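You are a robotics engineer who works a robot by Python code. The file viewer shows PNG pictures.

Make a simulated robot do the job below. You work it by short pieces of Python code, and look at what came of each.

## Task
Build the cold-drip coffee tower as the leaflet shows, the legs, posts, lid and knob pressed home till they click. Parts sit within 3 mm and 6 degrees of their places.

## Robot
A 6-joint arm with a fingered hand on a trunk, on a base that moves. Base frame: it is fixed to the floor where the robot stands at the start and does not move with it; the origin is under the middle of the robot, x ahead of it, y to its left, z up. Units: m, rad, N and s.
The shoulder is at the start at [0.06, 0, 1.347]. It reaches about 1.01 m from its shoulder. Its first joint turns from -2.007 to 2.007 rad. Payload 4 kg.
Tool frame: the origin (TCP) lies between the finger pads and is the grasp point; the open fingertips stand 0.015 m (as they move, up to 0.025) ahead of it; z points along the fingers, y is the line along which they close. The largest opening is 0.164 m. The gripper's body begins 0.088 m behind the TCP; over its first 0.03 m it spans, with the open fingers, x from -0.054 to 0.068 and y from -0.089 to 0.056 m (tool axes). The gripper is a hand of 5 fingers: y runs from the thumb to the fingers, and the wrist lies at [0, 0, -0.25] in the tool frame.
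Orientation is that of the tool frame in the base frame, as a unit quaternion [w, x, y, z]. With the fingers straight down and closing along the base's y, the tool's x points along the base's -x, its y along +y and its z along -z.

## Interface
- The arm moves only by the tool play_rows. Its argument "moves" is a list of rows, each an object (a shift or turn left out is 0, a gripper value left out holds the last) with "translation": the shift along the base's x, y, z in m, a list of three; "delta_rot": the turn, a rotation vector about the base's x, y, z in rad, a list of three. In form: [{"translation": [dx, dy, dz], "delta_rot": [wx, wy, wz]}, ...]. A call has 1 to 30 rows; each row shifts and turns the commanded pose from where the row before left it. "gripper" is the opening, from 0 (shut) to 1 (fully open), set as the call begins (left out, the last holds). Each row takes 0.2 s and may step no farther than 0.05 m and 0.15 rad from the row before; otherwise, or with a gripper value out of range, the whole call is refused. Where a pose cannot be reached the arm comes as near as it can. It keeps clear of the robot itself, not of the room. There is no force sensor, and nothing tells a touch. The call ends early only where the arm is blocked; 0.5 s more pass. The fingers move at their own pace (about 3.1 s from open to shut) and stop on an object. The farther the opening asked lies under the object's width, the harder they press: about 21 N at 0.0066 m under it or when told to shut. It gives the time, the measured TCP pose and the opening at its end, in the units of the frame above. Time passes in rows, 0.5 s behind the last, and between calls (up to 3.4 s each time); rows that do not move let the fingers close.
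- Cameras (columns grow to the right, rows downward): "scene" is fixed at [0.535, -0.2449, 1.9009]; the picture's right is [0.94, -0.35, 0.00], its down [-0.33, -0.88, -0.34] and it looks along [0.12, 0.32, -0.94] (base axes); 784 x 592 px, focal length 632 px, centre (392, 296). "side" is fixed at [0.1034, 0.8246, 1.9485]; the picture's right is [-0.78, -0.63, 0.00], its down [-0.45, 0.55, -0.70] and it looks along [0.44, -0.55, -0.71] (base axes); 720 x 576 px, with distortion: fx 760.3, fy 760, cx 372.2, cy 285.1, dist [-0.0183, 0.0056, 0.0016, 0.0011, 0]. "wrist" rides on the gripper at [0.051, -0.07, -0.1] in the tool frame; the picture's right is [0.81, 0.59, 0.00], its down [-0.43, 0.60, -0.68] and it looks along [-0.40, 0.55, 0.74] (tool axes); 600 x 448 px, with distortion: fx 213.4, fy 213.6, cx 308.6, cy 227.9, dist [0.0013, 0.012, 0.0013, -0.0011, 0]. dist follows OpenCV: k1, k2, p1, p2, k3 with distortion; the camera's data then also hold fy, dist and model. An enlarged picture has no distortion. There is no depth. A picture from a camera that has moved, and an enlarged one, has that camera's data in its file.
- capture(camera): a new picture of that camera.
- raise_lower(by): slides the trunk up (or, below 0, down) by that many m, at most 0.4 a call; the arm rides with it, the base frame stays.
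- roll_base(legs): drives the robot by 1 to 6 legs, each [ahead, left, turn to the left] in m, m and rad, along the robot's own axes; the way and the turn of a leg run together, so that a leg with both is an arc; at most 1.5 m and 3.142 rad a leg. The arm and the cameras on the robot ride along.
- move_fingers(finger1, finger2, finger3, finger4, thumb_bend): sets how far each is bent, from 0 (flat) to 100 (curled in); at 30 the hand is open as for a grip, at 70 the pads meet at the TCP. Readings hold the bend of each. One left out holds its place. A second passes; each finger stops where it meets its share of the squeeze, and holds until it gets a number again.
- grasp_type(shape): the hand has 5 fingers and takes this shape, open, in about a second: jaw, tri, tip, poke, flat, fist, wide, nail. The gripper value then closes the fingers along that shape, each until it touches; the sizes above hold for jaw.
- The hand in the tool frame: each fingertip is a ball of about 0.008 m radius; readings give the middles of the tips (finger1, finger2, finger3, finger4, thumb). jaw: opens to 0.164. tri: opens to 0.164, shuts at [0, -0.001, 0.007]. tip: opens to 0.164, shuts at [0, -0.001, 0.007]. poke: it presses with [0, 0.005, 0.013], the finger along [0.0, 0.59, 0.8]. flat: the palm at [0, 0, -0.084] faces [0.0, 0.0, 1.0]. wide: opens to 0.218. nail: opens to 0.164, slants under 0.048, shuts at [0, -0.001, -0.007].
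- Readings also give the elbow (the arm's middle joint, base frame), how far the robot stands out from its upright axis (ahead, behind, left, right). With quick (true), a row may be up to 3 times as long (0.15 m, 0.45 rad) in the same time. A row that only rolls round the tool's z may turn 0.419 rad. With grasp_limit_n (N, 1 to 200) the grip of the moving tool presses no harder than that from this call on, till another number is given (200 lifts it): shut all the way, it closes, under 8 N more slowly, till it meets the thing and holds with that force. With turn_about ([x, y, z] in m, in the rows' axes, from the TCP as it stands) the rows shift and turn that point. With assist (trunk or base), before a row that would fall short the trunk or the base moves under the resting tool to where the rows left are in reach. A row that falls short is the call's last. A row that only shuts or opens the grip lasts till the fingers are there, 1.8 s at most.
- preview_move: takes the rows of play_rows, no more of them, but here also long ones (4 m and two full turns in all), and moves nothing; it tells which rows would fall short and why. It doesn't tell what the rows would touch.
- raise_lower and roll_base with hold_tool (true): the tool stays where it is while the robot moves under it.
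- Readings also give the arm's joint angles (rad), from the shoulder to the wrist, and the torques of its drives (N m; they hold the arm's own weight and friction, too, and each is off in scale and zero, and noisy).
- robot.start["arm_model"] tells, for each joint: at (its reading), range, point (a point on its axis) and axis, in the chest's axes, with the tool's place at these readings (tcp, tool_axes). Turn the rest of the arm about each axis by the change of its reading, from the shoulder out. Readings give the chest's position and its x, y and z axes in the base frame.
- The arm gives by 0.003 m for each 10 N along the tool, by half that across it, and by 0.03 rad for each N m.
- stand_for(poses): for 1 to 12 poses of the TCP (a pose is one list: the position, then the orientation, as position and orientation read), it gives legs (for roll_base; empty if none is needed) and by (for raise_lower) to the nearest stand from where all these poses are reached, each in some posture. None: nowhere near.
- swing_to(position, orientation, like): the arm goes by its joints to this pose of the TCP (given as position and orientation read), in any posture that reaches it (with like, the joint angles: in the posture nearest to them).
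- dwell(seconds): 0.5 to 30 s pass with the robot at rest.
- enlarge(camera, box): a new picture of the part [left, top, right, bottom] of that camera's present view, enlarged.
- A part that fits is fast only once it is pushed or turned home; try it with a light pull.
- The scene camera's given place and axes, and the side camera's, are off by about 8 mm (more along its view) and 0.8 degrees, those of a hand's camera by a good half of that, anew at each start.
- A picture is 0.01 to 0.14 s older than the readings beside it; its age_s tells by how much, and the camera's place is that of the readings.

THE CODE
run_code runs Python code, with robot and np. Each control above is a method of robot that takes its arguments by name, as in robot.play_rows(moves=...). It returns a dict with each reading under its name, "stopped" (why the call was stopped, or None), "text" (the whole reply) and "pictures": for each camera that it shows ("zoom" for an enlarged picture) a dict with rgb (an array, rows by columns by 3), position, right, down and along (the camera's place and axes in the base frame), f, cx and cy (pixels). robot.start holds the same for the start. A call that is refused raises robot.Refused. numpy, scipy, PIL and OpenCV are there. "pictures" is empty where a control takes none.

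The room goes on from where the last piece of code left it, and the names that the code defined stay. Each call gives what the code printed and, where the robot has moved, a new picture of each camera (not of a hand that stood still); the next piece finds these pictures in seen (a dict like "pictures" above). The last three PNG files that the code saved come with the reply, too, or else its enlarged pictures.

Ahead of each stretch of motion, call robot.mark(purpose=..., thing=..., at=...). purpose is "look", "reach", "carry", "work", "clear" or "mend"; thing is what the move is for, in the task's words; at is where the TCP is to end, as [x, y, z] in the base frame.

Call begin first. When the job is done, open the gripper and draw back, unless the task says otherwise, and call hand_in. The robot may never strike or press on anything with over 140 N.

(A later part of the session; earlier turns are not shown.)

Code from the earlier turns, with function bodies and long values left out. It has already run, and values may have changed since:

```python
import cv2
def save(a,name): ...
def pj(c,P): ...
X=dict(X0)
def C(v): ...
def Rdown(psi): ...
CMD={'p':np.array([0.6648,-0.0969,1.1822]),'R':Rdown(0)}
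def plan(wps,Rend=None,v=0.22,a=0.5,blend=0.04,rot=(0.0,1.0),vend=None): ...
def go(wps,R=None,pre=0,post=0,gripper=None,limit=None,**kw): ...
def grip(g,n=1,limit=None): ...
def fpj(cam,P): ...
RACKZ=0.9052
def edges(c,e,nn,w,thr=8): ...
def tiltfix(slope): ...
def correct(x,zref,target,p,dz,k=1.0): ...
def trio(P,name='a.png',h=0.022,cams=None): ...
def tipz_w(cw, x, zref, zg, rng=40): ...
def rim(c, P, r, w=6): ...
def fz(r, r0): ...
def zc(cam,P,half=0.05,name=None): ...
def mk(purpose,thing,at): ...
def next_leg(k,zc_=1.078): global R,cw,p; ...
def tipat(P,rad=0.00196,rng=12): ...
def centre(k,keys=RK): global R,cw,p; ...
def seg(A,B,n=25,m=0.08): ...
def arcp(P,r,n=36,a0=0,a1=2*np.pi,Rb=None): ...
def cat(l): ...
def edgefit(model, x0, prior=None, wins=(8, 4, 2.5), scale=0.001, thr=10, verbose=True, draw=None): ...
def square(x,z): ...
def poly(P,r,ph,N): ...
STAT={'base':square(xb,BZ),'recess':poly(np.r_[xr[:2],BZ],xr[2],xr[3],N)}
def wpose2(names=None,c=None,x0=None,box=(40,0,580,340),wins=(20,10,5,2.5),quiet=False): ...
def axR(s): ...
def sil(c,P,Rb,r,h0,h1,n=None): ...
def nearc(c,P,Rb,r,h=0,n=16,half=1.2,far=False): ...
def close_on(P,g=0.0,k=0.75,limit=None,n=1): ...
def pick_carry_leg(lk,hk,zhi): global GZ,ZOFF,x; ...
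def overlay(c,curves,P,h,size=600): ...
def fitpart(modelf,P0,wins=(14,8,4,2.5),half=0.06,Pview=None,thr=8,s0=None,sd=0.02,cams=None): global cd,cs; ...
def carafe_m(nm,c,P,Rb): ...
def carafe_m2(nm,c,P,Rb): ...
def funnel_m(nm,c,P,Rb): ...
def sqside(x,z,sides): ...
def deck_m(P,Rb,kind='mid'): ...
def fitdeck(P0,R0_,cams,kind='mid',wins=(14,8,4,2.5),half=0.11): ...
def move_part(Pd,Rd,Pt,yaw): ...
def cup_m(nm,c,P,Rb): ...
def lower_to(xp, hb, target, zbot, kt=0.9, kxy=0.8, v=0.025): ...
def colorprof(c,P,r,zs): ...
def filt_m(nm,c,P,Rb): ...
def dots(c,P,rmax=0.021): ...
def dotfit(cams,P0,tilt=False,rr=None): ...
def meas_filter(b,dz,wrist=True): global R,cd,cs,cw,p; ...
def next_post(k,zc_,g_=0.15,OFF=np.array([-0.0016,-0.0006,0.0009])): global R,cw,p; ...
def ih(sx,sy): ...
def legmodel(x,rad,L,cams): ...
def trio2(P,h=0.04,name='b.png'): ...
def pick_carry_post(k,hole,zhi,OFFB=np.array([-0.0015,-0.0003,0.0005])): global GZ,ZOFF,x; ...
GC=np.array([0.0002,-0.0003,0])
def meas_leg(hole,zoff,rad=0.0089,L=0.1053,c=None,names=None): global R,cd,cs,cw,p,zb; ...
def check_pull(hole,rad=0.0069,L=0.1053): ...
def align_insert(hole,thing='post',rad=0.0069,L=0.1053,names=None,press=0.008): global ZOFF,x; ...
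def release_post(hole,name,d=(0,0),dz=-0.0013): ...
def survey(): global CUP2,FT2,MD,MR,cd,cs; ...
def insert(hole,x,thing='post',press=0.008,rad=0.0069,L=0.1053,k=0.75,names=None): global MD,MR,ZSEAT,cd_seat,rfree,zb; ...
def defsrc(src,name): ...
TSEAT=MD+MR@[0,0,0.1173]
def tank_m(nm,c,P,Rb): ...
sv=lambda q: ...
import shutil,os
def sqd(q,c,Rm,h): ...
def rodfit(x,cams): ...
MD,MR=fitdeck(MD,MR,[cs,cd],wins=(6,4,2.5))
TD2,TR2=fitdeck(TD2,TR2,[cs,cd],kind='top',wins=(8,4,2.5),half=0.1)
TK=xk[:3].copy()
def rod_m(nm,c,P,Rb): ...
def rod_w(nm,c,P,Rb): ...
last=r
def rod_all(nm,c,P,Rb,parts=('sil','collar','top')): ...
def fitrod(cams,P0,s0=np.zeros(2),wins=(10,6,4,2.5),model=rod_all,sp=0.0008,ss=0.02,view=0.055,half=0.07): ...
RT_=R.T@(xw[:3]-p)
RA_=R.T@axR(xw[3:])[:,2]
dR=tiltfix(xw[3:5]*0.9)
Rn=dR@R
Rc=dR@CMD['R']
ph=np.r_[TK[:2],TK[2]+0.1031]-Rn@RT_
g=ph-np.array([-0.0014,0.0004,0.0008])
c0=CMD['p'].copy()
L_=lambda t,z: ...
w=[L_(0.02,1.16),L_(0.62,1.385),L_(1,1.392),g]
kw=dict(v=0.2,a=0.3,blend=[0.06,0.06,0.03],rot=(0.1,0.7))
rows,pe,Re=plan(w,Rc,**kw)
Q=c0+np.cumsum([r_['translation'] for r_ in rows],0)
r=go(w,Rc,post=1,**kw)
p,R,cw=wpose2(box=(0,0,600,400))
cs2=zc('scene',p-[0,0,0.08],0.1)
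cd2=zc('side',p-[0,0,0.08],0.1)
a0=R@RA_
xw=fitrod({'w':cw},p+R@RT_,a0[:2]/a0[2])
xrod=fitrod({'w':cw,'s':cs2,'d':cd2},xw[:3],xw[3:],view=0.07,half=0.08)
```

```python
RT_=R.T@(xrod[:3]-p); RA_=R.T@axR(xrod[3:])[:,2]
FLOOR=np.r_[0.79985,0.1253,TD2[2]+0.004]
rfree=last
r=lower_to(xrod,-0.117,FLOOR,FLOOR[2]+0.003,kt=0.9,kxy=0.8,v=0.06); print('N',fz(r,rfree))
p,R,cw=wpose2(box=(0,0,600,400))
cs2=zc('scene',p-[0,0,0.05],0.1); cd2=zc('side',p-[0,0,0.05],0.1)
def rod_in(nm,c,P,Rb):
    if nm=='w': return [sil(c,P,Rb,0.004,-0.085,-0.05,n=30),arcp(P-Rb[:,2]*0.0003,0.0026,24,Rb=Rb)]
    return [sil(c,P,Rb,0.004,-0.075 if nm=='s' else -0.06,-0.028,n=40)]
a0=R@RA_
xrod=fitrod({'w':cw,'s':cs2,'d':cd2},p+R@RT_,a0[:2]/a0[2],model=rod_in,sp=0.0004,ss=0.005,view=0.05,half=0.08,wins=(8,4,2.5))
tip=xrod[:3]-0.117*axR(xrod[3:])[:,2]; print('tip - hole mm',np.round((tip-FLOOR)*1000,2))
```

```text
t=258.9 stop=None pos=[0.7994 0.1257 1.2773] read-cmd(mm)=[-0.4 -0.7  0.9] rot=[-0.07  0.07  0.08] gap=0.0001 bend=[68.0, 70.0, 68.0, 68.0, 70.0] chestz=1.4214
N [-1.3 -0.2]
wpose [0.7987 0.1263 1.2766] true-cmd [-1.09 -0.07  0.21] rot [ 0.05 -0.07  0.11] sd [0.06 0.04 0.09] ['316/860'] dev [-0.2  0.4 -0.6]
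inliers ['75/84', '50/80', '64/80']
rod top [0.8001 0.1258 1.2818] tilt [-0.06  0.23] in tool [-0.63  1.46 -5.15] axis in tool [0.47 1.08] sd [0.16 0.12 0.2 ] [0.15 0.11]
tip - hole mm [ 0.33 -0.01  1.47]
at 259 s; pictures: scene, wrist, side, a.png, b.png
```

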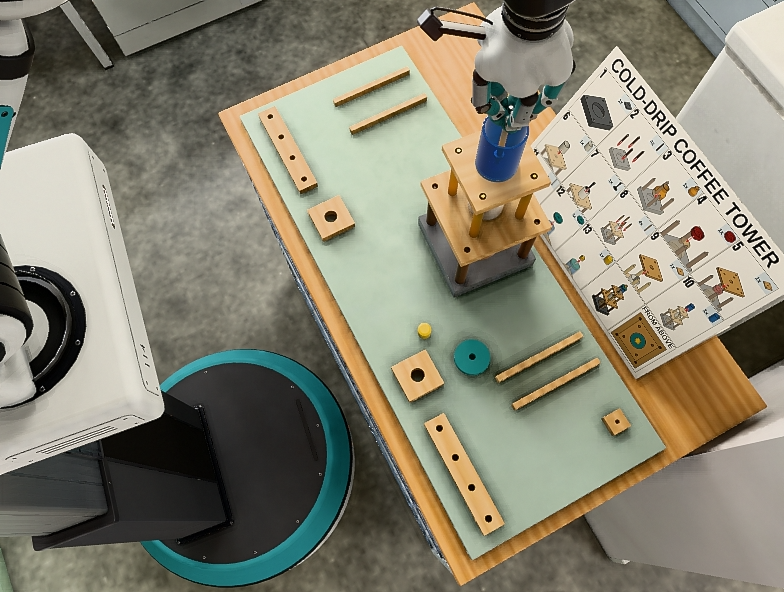

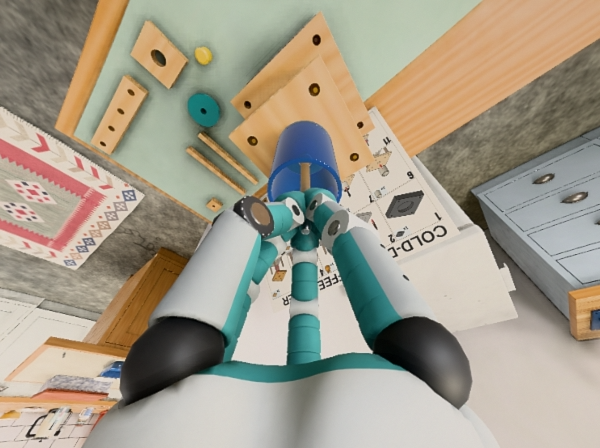

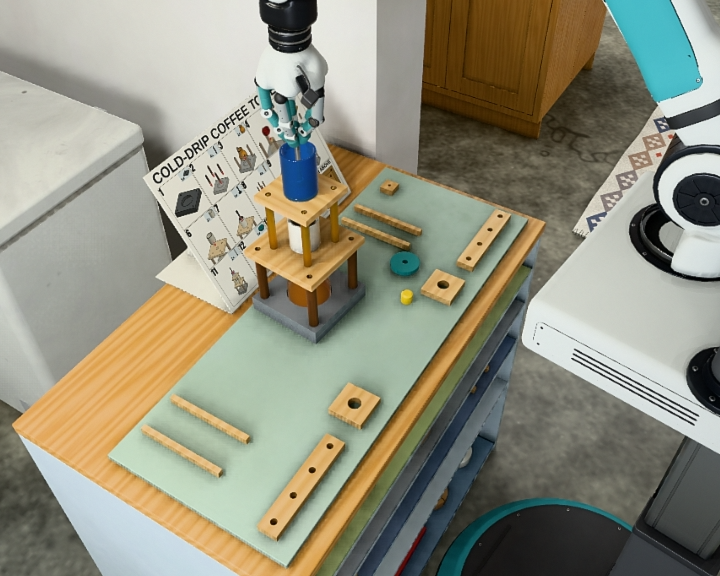

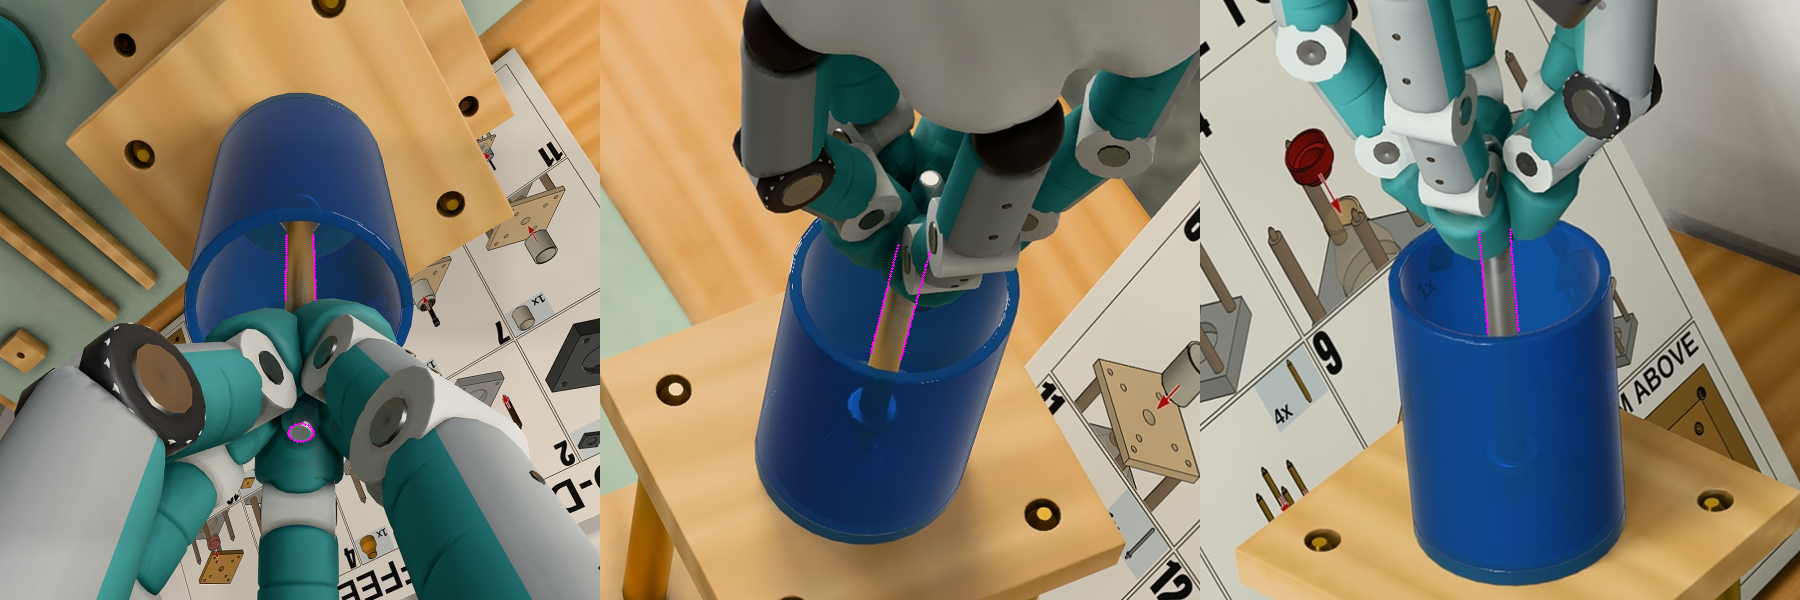

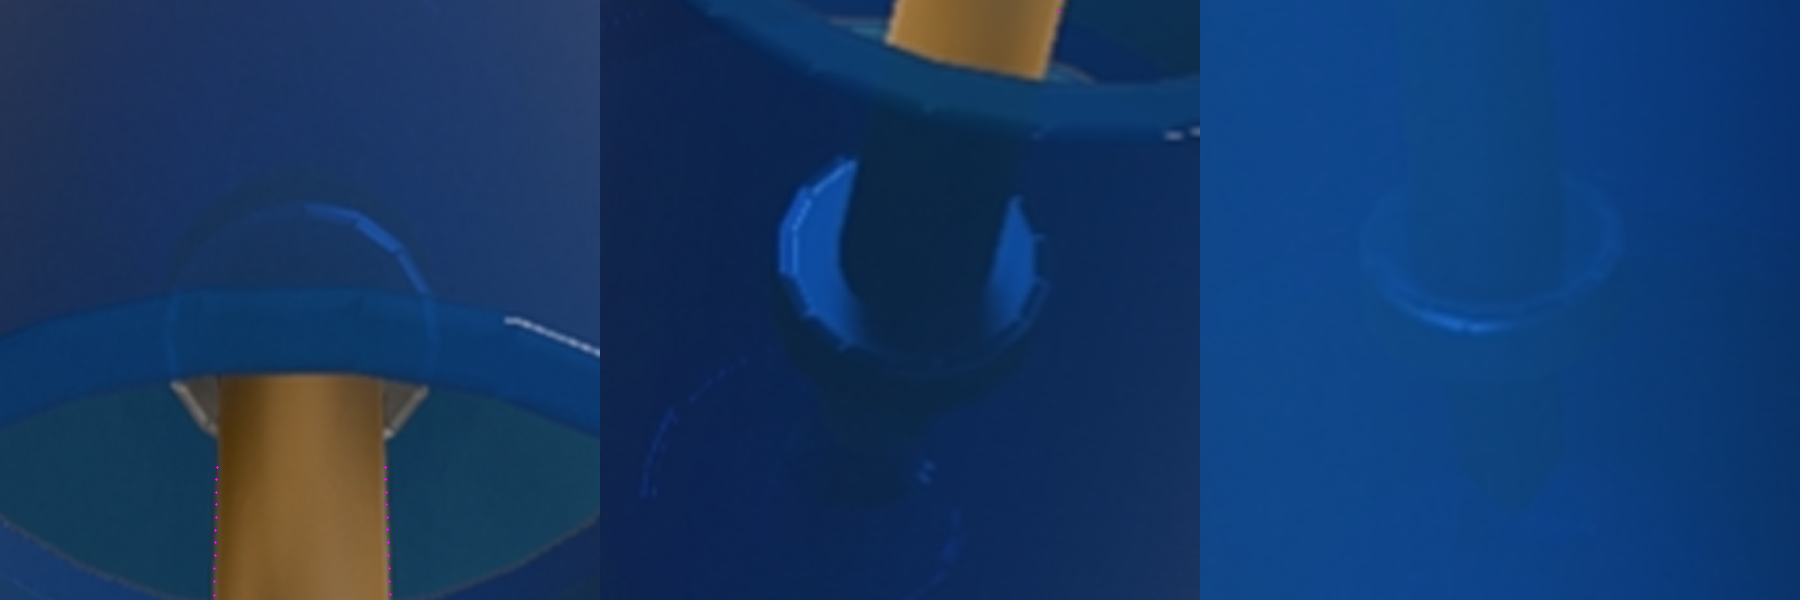

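```python
rfree=last
mk('carry','steel rod',p-[0,0,0.0155])
r=go([CMD['p']+[-0.0002,-0.0001,-0.0164]],v=0.02,post=1); print('N',fz(r,rfree))
p,R,cw=wpose2(box=(0,0,600,400))
cs2=zc('scene',p-[0,0,0.05],0.1); cd2=zc('side',p-[0,0,0.05],0.1)
def rod_in2(nm,c,P,Rb):
    if nm=='w': return [sil(c,P,Rb,0.004,-0.075,-0.05,n=25),arcp(P-Rb[:,2]*0.0003,0.0026,24,Rb=Rb)]
    return [sil(c,P,Rb,0.004,-0.06 if nm=='s' else -0.045,-0.028,n=25)]+([arcp(P-Rb[:,2]*0.0003,0.0026,16,Rb=Rb)] if nm=='s' else [])
a0=R@RA_
xrod=fitrod({'w':cw,'s':cs2,'d':cd2},p+R@RT_,a0[:2]/a0[2],model=rod_in2,sp=0.0008,ss=0.005,view=0.05,half=0.08,wins=(8,4,2.5))
col=xrod[:3]-0.1031*axR(xrod[3:])[:,2]; print('collar - floor mm',np.round((col-FLOOR)*1000,2))
```

```text
t=260.6 stop=None pos=[0.7996 0.1267 1.2622] read-cmd(mm)=[0.  0.4 2.2] rot=[ 0.02 -0.01  0.08] gap=0.0001 bend=[68.0, 70.0, 68.0, 68.0, 70.0] chestz=1.4215
N [4.8 3.8]
wpose [0.7988 0.1271 1.2621] true-cmd [-0.73  0.8   2.05] rot [ 0.05 -0.16  0.1 ] sd [0.05 0.05 0.08] ['300/860'] dev [-0.6  0.2  0. ]
inliers ['58/74', '34/66', '28/50']
rod top [0.8    0.1269 1.2678] tilt [-0.12  0.68] in tool [-0.23  1.26 -5.67] axis in tool [0.92 1.13] sd [0.11 0.08 0.12] [0.12 0.09]
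collar - floor mm [0.36 0.41 1.33]
at 261 s; pictures: scene, wrist, side, a.png, b.png
```

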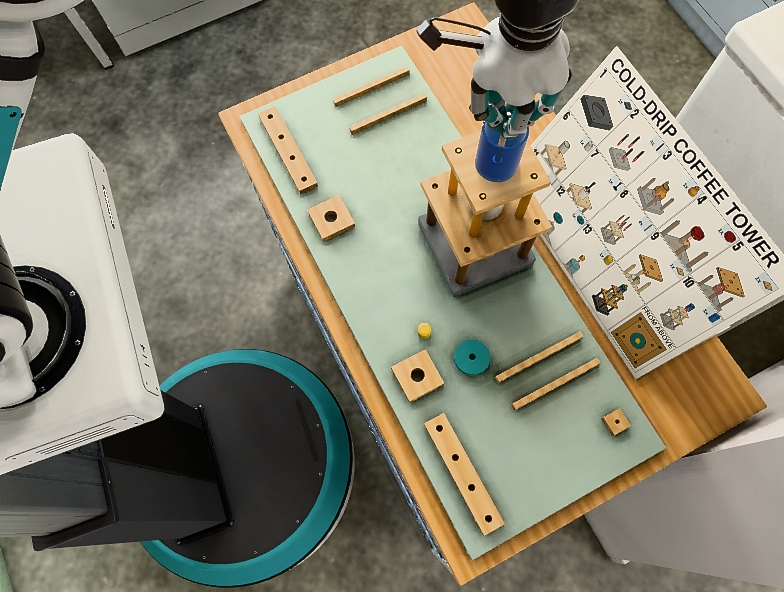

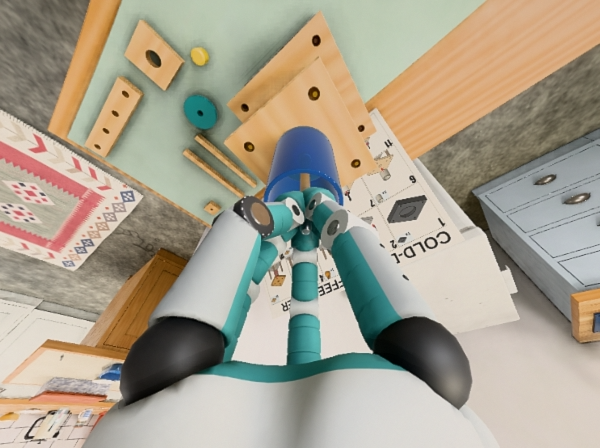

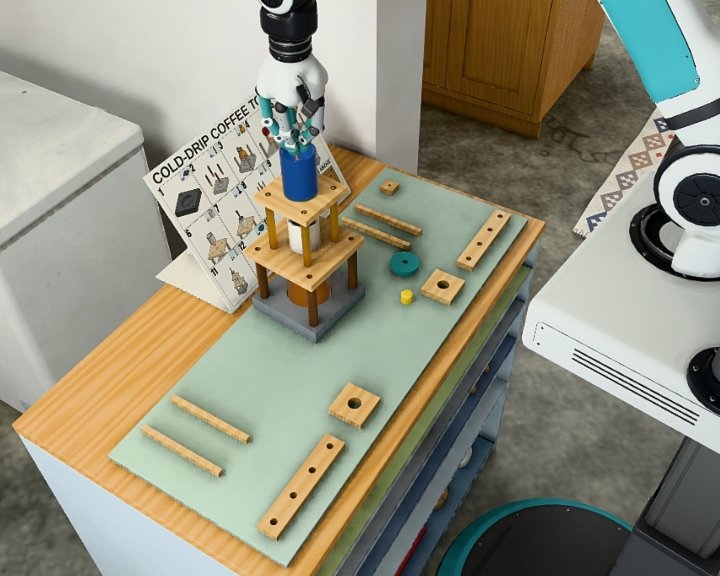

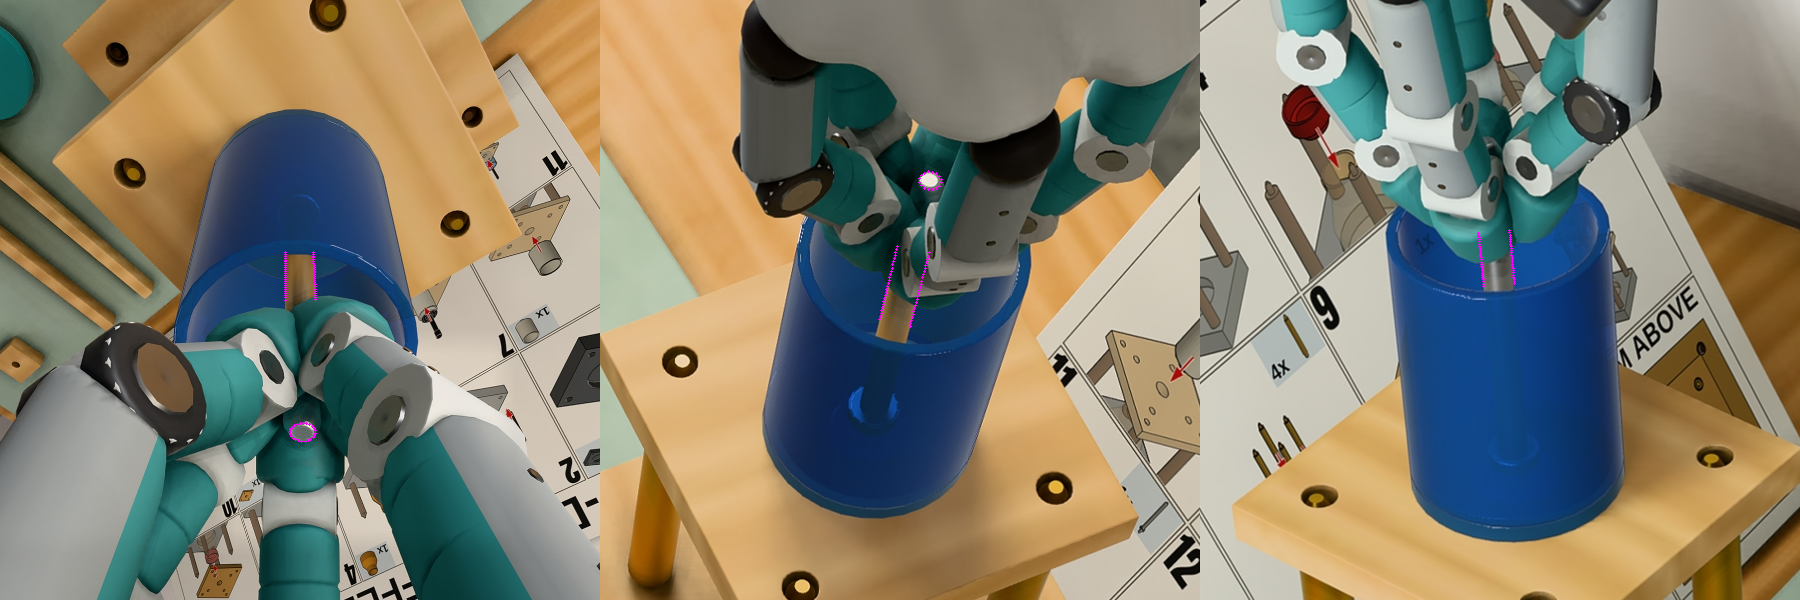

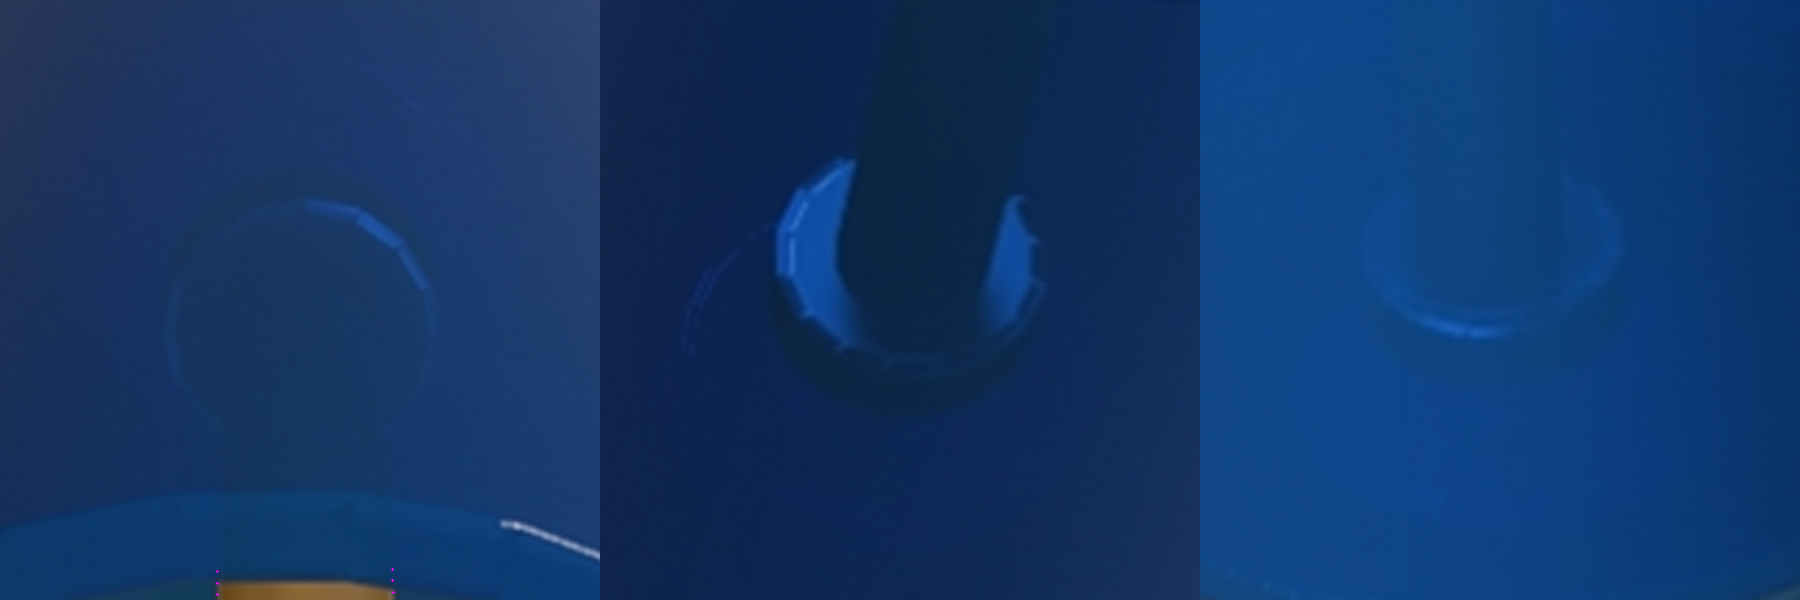

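```python
LD=X['lidrim'].copy(); KN=X['knobrim'].copy()
cs3=zc('scene',(LD+KN)/2,0.09); cd3=zc('side',(LD+KN)/2,0.09)
def lidfit(x,cams):
    P=x[:3];Rb=np.eye(3);o=[]
    for nm,c in cams.items():
        l=[arcp(P,x[3],48),arcp(P,x[4],20),nearc(c,P,Rb,x[5],x[6],n=24,half=1.3)]
        o.append((c,)+cat(l))
    return o
x0=np.r_[LD,0.0288,0.0054,0.029,-0.008]
cams={'s':cs3,'d':cd3}
xl=edgefit(lambda x:lidfit(x,cams),x0,prior=lambda x:np.r_[(x-x0)[[5]]/0.0003,(x-x0)[[6]]/0.003],wins=(8,4,2.5),thr=6); print(np.round(xl,4),np.round(edgefit.sd*1000,2))
o=lidfit(xl,cams)
save(np.hstack([overlay(c,[Q],xl[:3]-[0,0,0.005],0.04) for c,Q,T in o]+[overlay(cw,[o[0][1]],xl[:3]-[0,0,0.005],0.04)]),'a.png')
trio(KN-[0,0,0.01],'b.png',0.02,(cs3,cd3,cw))
```

```text
inliers ['77/92', '77/92']
[ 0.7159 -0.0608  0.9076  0.0288  0.0054  0.0289 -0.0095] [0.06 0.05 0.11 0.06 0.06 0.1  0.24]
at 261 s; pictures: a.png, b.png
```

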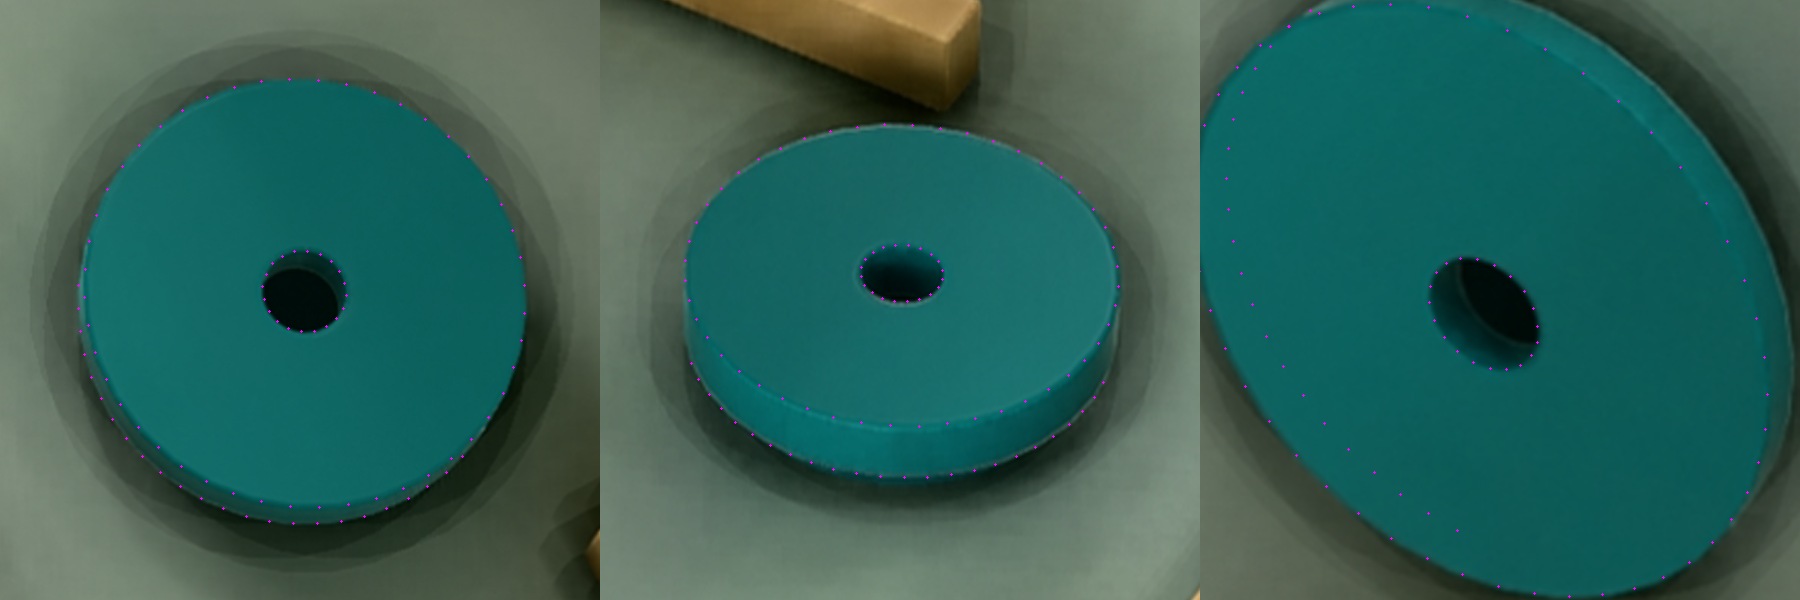

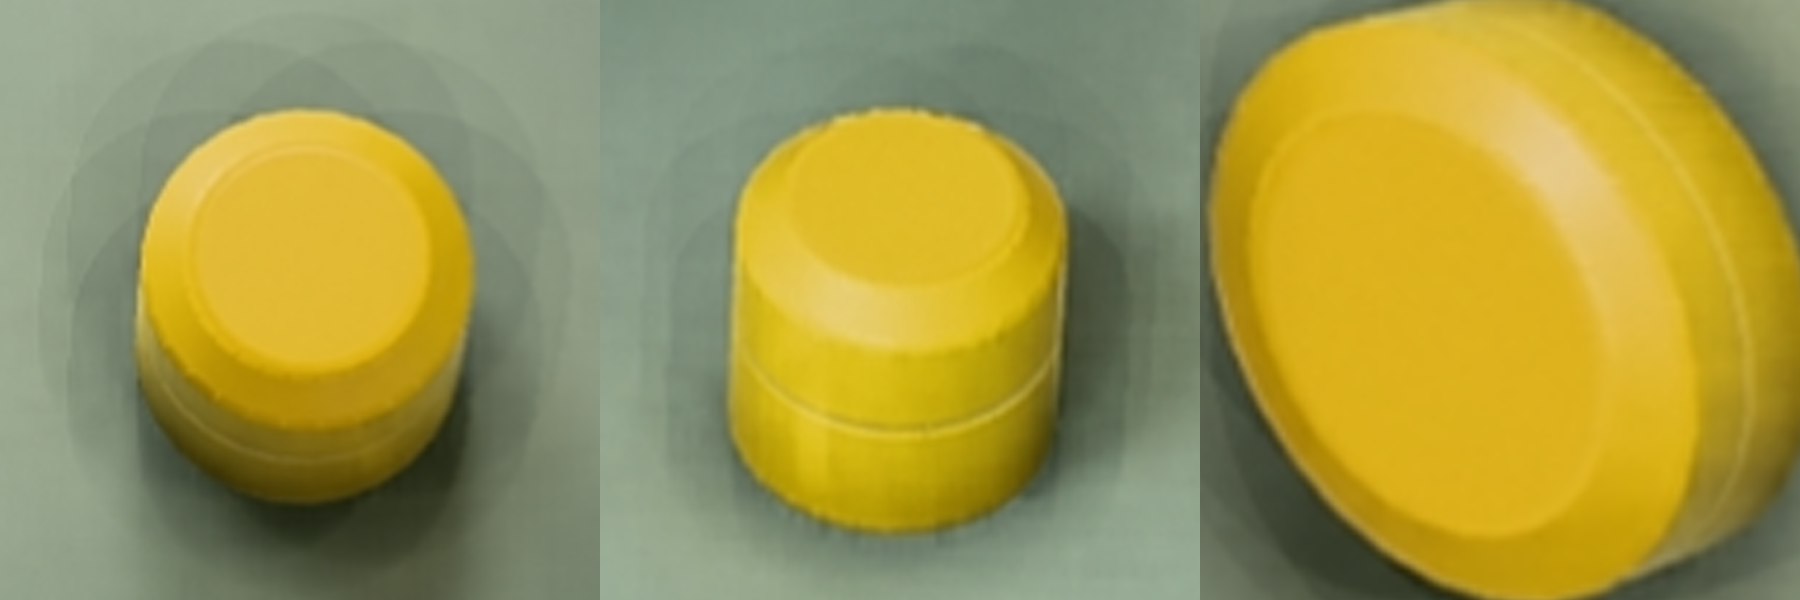

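```python
cs4=zc('scene',np.array([0.69,-0.04,0.9]),0.13)
xs_=np.linspace(0.56,0.82,1040); ys_=np.linspace(0.08,-0.18,1040)
XX,YY=np.meshgrid(xs_,ys_); uv=pj(cs4,np.c_[XX.ravel(),YY.ravel(),np.full(XX.size,RACKZ)]).reshape(1040,1040,2).astype(np.float32)
top=cv2.remap(cs4['rgb'],uv[...,0],uv[...,1],cv2.INTER_LINEAR)
px=lambda q:(int(round((q[0]-0.56)*4000)),int(round((0.08-q[1])*4000)))
im=top.copy(); LD=xl[:3].copy()
for psi,col_ in((-72,(255,0,0)),):
    for a_ in (198,126,54,-18,270):
        a=np.radians(a_+psi); cv2.circle(im,px(LD[:2]+0.0445*np.array([np.cos(a),np.sin(a)])),38,col_,2)
        cv2.circle(im,px(KN[:2]+0.027*np.array([np.cos(a),np.sin(a)])),38,col_,2)
save(im,'a.png')
```

```text
at 261 s; pictures: a.png
```

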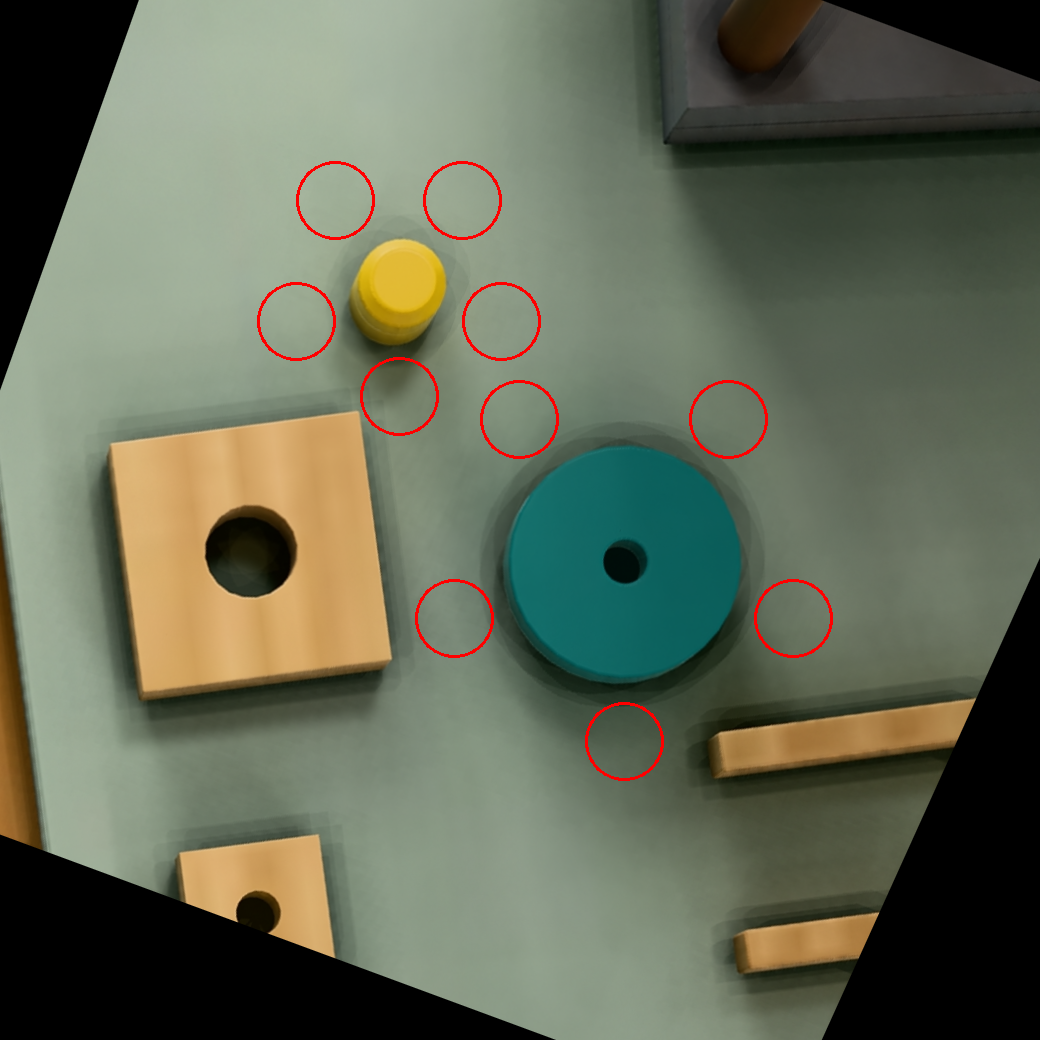

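```python
mk('clear','steel rod',CMD['p']+[0,0,0.04])
r=grip(0.15,limit=200)
PSI=-75.0; RP=Rdown(PSI)
TG=np.r_[LD[:2],LD[2]-0.0035+0.0066]-RP@GC; g=TG-np.array([-0.0012,0.0003,0.0006])+[0,0,0.022]; c0=CMD['p'].copy()
L_=lambda t,z:np.r_[c0[:2]+(g[:2]-c0[:2])*t,z]
w=[L_(0,1.318),L_(0.62,1.305),L_(1,1.17),g]; kw=dict(v=0.22,a=0.33,blend=[0.022,0.05,0.06],rot=(0.15,0.6))
rows,pe,Re=plan(w,RP,**kw); pv=robot.preview_move(moves=rows[:30])['text'].split('\n')[0]; print(pv); assert 'every row' in pv
Q=c0+np.cumsum([r_['translation'] for r_ in rows],0)
for q in Q: print(np.round(q,3),'axis',round(np.linalg.norm((q-TK)[:2]),3),'mid',round(sqd(q,MD,MR,0.075),3),'top',round(sqd(q,TD2,TR2,0.055),3))
mk('reach','teal lid',TG)
r=go(w,RP,gripper=0.335,post=1,**kw)
cs=zc('scene',TSEAT+[0,0,0.02],0.17); cd=zc('side',TSEAT+[0,0,0.02],0.17)
TD2,TR2=fitdeck(TD2,TR2,[cs,cd],kind='top',wins=(8,4,2.5),half=0.1); STAT['topdeck']=deck_m(TD2,TR2,'top')
xk=fitpart(tank_m,TK,half=0.07,wins=(8,4,2.5),cams={'s':cs,'d':cd},Pview=TK-[0,0,0.04]); TK=xk[:3].copy(); STAT['tankrim']=cat([arcp(TK,0.029,60),arcp(TK,0.026,60)])
def rod_top(nm,c,P,Rb): return [sil(c,P,Rb,0.004,-0.062 if nm=='s' else -0.045,-0.004,n=50),arcp(P-Rb[:,2]*0.0003,0.0026,24,Rb=Rb)]
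xrod=fitpart(rod_top,np.r_[TK[:2],1.2675],half=0.05,wins=(14,8,4,2.5),cams={'s':cs,'d':cd},Pview=TK)
print('rod top - tank mm',np.round((xrod[:3]-TK)*1000,2)); shutil.copy('a.png','b.png')
p,R,cw=wpose2(box=(0,0,600,400))
def lid_m(nm,c,P,Rb): return [arcp(P,0.0288,60,Rb=Rb),arcp(P,0.0054,24,Rb=Rb),nearc(c,P,Rb,0.0289,-0.0095,n=24,half=1.2)]
xl2=fitpart(lid_m,LD,half=0.06,wins=(8,4,2.5)); print('grip target - tcp',np.round((np.r_[xl2[:2],xl2[2]+0.0031]-R@GC-p)*1000,2))
```

```text
t=262.1 stop=None pos=[0.7987 0.1274 1.2614] read-cmd(mm)=[-0.9  1.1  1.4] rot=[ 0.02 -0.01  0.08] gap=0.0333 bend=[62.0, 62.0, 62.0, 62.0, 62.0] chestz=1.4214
every row is in reach
[0.8   0.126 1.266] axis 0.001 mid 0.0 top 0.0
[0.8   0.126 1.284] axis 0.001 mid 0.0 top 0.0
[0.797 0.121 1.312] axis 0.004 mid 0.0 top 0.0
[0.782 0.086 1.313] axis 0.043 mid 0.0 top 0.0
[0.765 0.048 1.309] axis 0.084 mid 0.001 top 0.021
[0.75  0.013 1.293] axis 0.123 mid 0.036 top 0.055
[ 0.739 -0.012  1.263] axis 0.15 mid 0.06 top 0.081
[ 0.731 -0.031  1.227] axis 0.171 mid 0.079 top 0.101
[ 0.723 -0.048  1.19 ] axis 0.189 mid 0.096 top 0.119
[ 0.719 -0.058  1.15 ] axis 0.2 mid 0.106 top 0.129
[ 0.717 -0.061  1.108] axis 0.204 mid 0.11 top 0.133
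[ 0.717 -0.061  1.067] axis 0.204 mid 0.11 top 0.133
[ 0.717 -0.061  1.025] axis 0.204 mid 0.11 top 0.133
[ 0.717 -0.061  0.985] axis 0.204 mid 0.11 top 0.133
[ 0.717 -0.061  0.956] axis 0.204 mid 0.11 top 0.133
[ 0.717 -0.061  0.938] axis 0.204 mid 0.11 top 0.133
[ 0.717 -0.061  0.932] axis 0.204 mid 0.11 top 0.133
t=266.4 stop=None pos=[ 0.7154 -0.0615  0.9318] read-cmd(mm)=[-2.  -0.3 -0.3] rot=[ 0.14  0.18 -0.05] gap=0.0731 bend=[53.0, 52.0, 52.0, 52.0, 52.0] chestz=1.4213
inliers ['87/160', '89/160']
deck [0.7993 0.1259 1.1593] yaw -87.2 normal tilt [ 0.03 -0.03] sd [0.05 0.04 0.06]
inliers ['173/224', '145/224']
part [0.7998 0.1252 1.2395] tilt [-0.14 -0.13] sd [0.06 0.05 0.07] [0.07 0.07]
inliers ['114/124', '110/124']
part [0.8003 0.1258 1.2676] tilt [-0.03 -0.01] sd [0.05 0.06 0.12] [0.09 0.12]
rod top - tank mm [ 0.54  0.62 28.1 ]
wpose [ 0.7148 -0.0607  0.9329] true-cmd [-2.63  0.57  0.81] rot [0.6  0.44 0.41] sd [0.05 0.03 0.06] ['94/860'] dev [0.  0.7 0. ]
inliers ['71/108', '27/108', '52/108']
part [ 0.7159 -0.0608  0.9075] tilt [0.69 0.07] sd [0.07 0.05 0.13] [0.23 0.2 ]
grip target - tcp [  1.48  -0.2  -22.31]
at 266 s; pictures: scene, wrist, side, b.png, a.png
```

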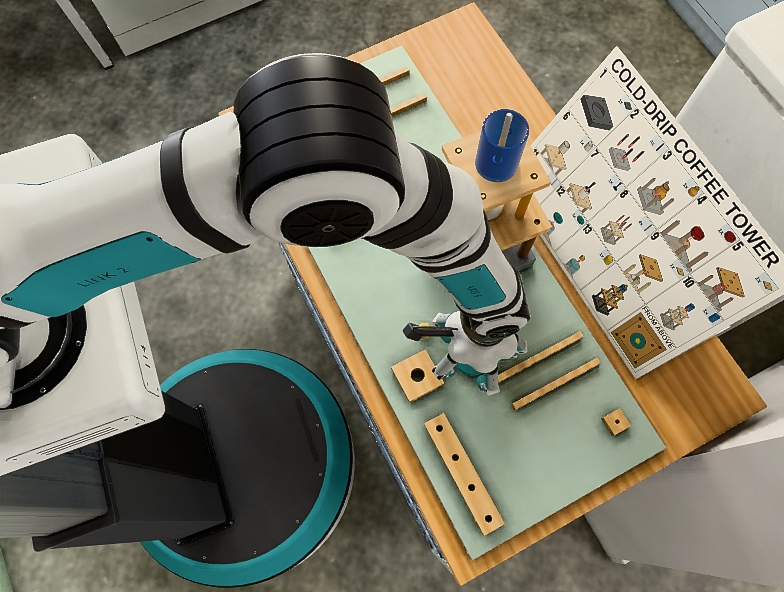

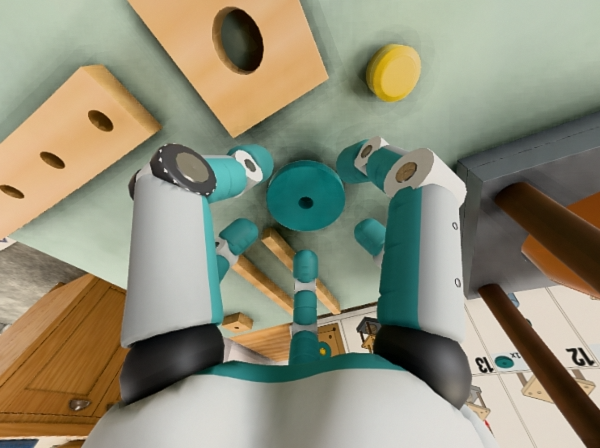

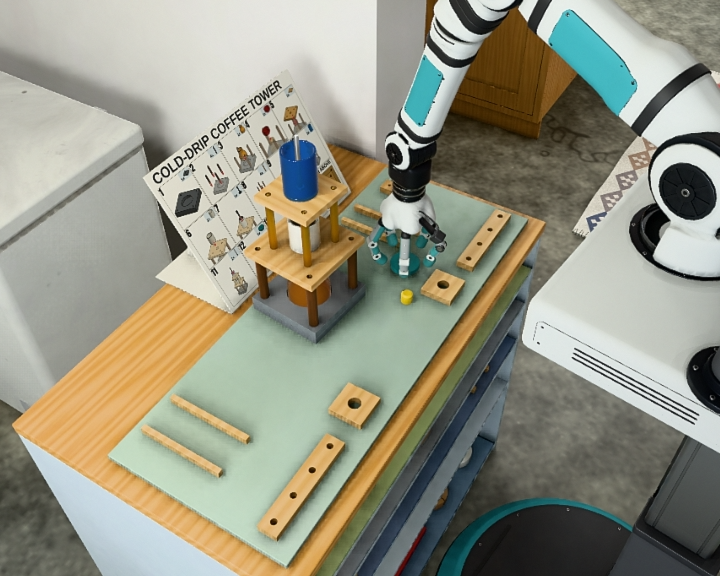

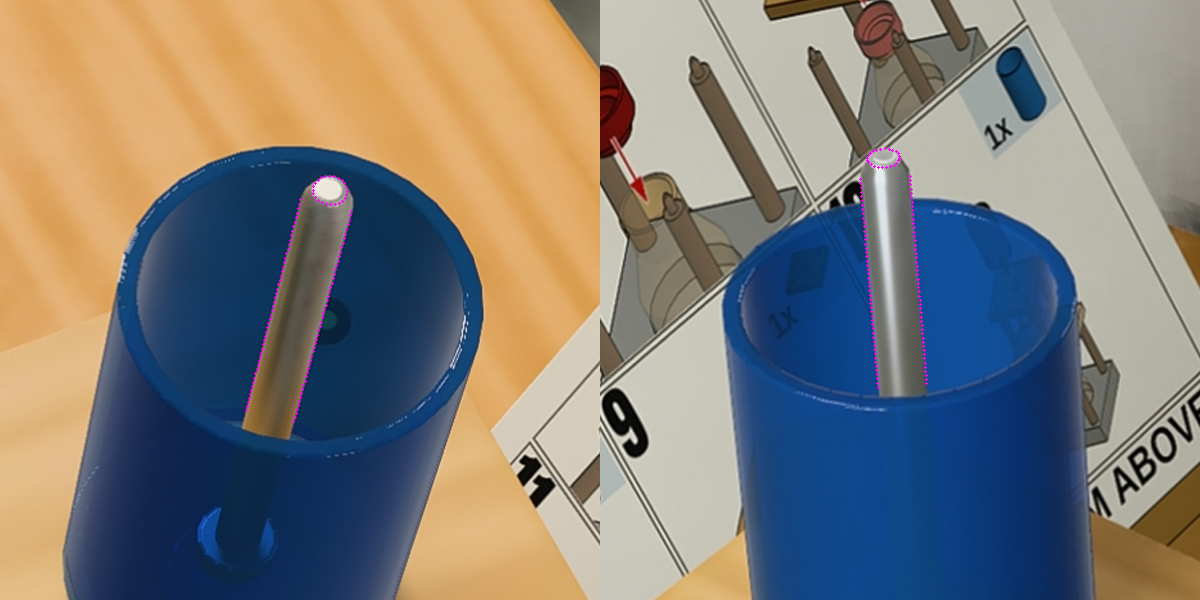

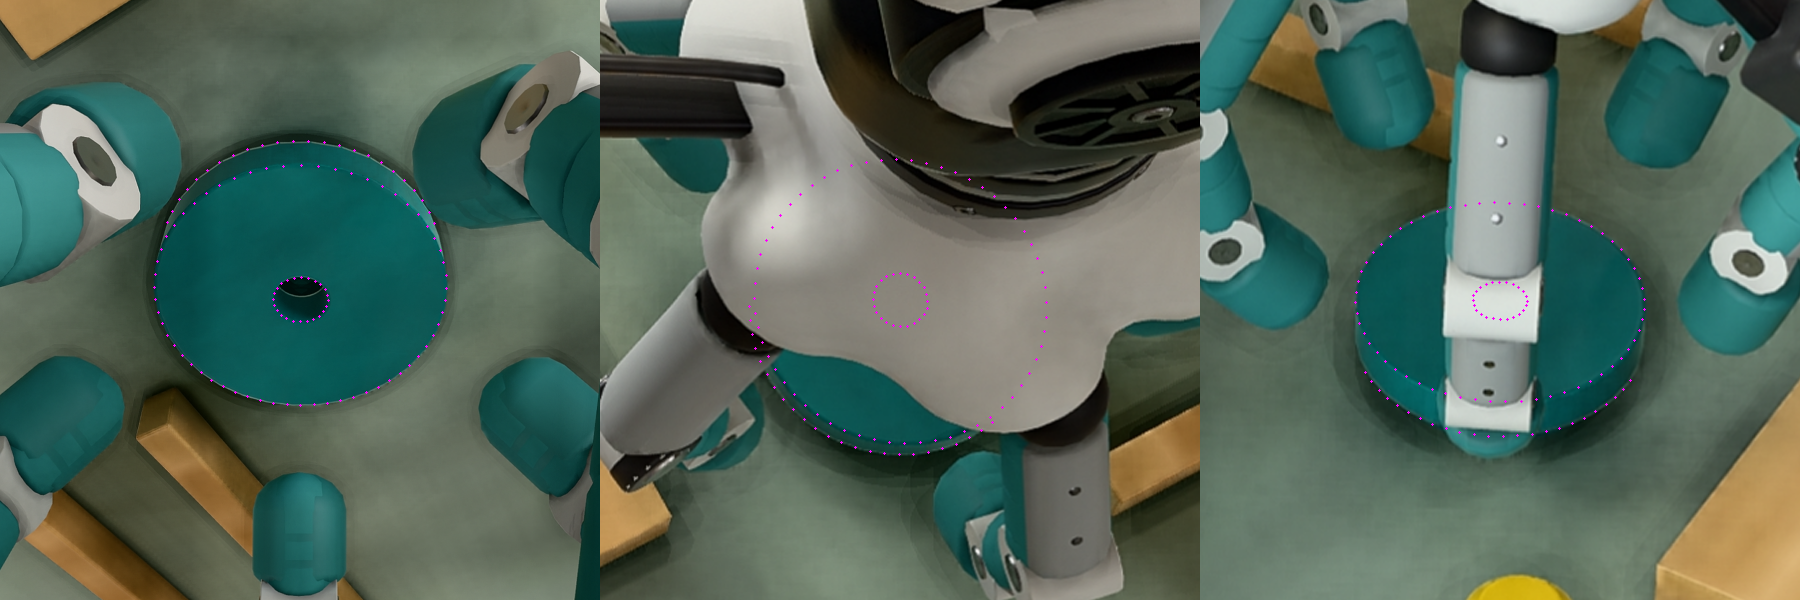

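```python
d=np.array([0.0011,-0.0001,-0.0221])
r=go([CMD['p']+d],v=0.06,a=0.2)
p,R,cw=wpose2(box=(0,0,600,400))
xl2=fitpart(lid_m,LD,half=0.06,wins=(8,4,2.5),cams={'w':cw},sd=0.003); print('lid top in tool',np.round(R.T@(xl2[:3]-p)*1000,2))
e=R.T@(xl2[:3]-p)
if 0.0015<e[2]<0.0042 and np.linalg.norm(e[:2]-GC[:2])<0.003:
    r=close_on(xl2[:3],limit=200,n=4); print(r['fingertips'])
    STAT.pop('lid');STAT.pop('lidrim')
    p,R,cw=wpose2(box=(0,0,600,400))
    xl2=fitpart(lid_m,xl2[:3],half=0.06,wins=(14,8,4,2.5),cams={'w':cw},sd=0.01); print('lid top in tool',np.round(R.T@(xl2[:3]-p)*1000,2))
```

```text
t=267.5 stop=None pos=[ 0.7183 -0.0617  0.9116] read-cmd(mm)=[-0.2 -0.4  1.6] rot=[ 0.3   0.2  -0.05] gap=0.0731 bend=[53.0, 52.0, 52.0, 52.0, 52.0] chestz=1.4213
wpose [ 0.7182 -0.0607  0.9116] true-cmd [-0.33  0.67  1.62] rot [0.57 0.43 0.39] sd [0.04 0.04 0.05] ['99/860'] dev [ 0.2  0.4 -0.2]
inliers ['76/108']
part [ 0.7156 -0.0607  0.9077] tilt [ 0.02 -0.38] sd [0.08 0.04 0.11] [0.12 0.16]
lid top in tool [ 0.57 -2.49  3.97]
t=269.0 stop=None pos=[ 0.7169 -0.0614  0.9108] read-cmd(mm)=[0.  0.1 0.8] rot=[ 0.14  0.18 -0.05] gap=0.0517 bend=[57.0, 57.0, 57.0, 58.0, 58.0] chestz=1.4213
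[[0.0316, -0.0115, 0.0059], [0.0206, 0.0294, 0.0063], [-0.02, 0.0279, 0.0065], [-0.0309, -0.0105, 0.0053], [0.0001, -0.0312, 0.0065]]
wpose [ 0.7154 -0.061   0.9119] true-cmd [-1.46  0.5   1.88] rot [0.22 0.3  0.03] sd [0.07 0.07 0.27] ['54/788'] dev [-0.4 -0.3  0.9]
inliers ['48/108']
part [ 0.7166 -0.0599  0.9086] tilt [-0.01  0.31] sd [0.15 0.07 0.19] [0.2  0.22]
lid top in tool [0.68 1.46 3.32]
at 269 s; pictures: scene, wrist, side, a.png
```

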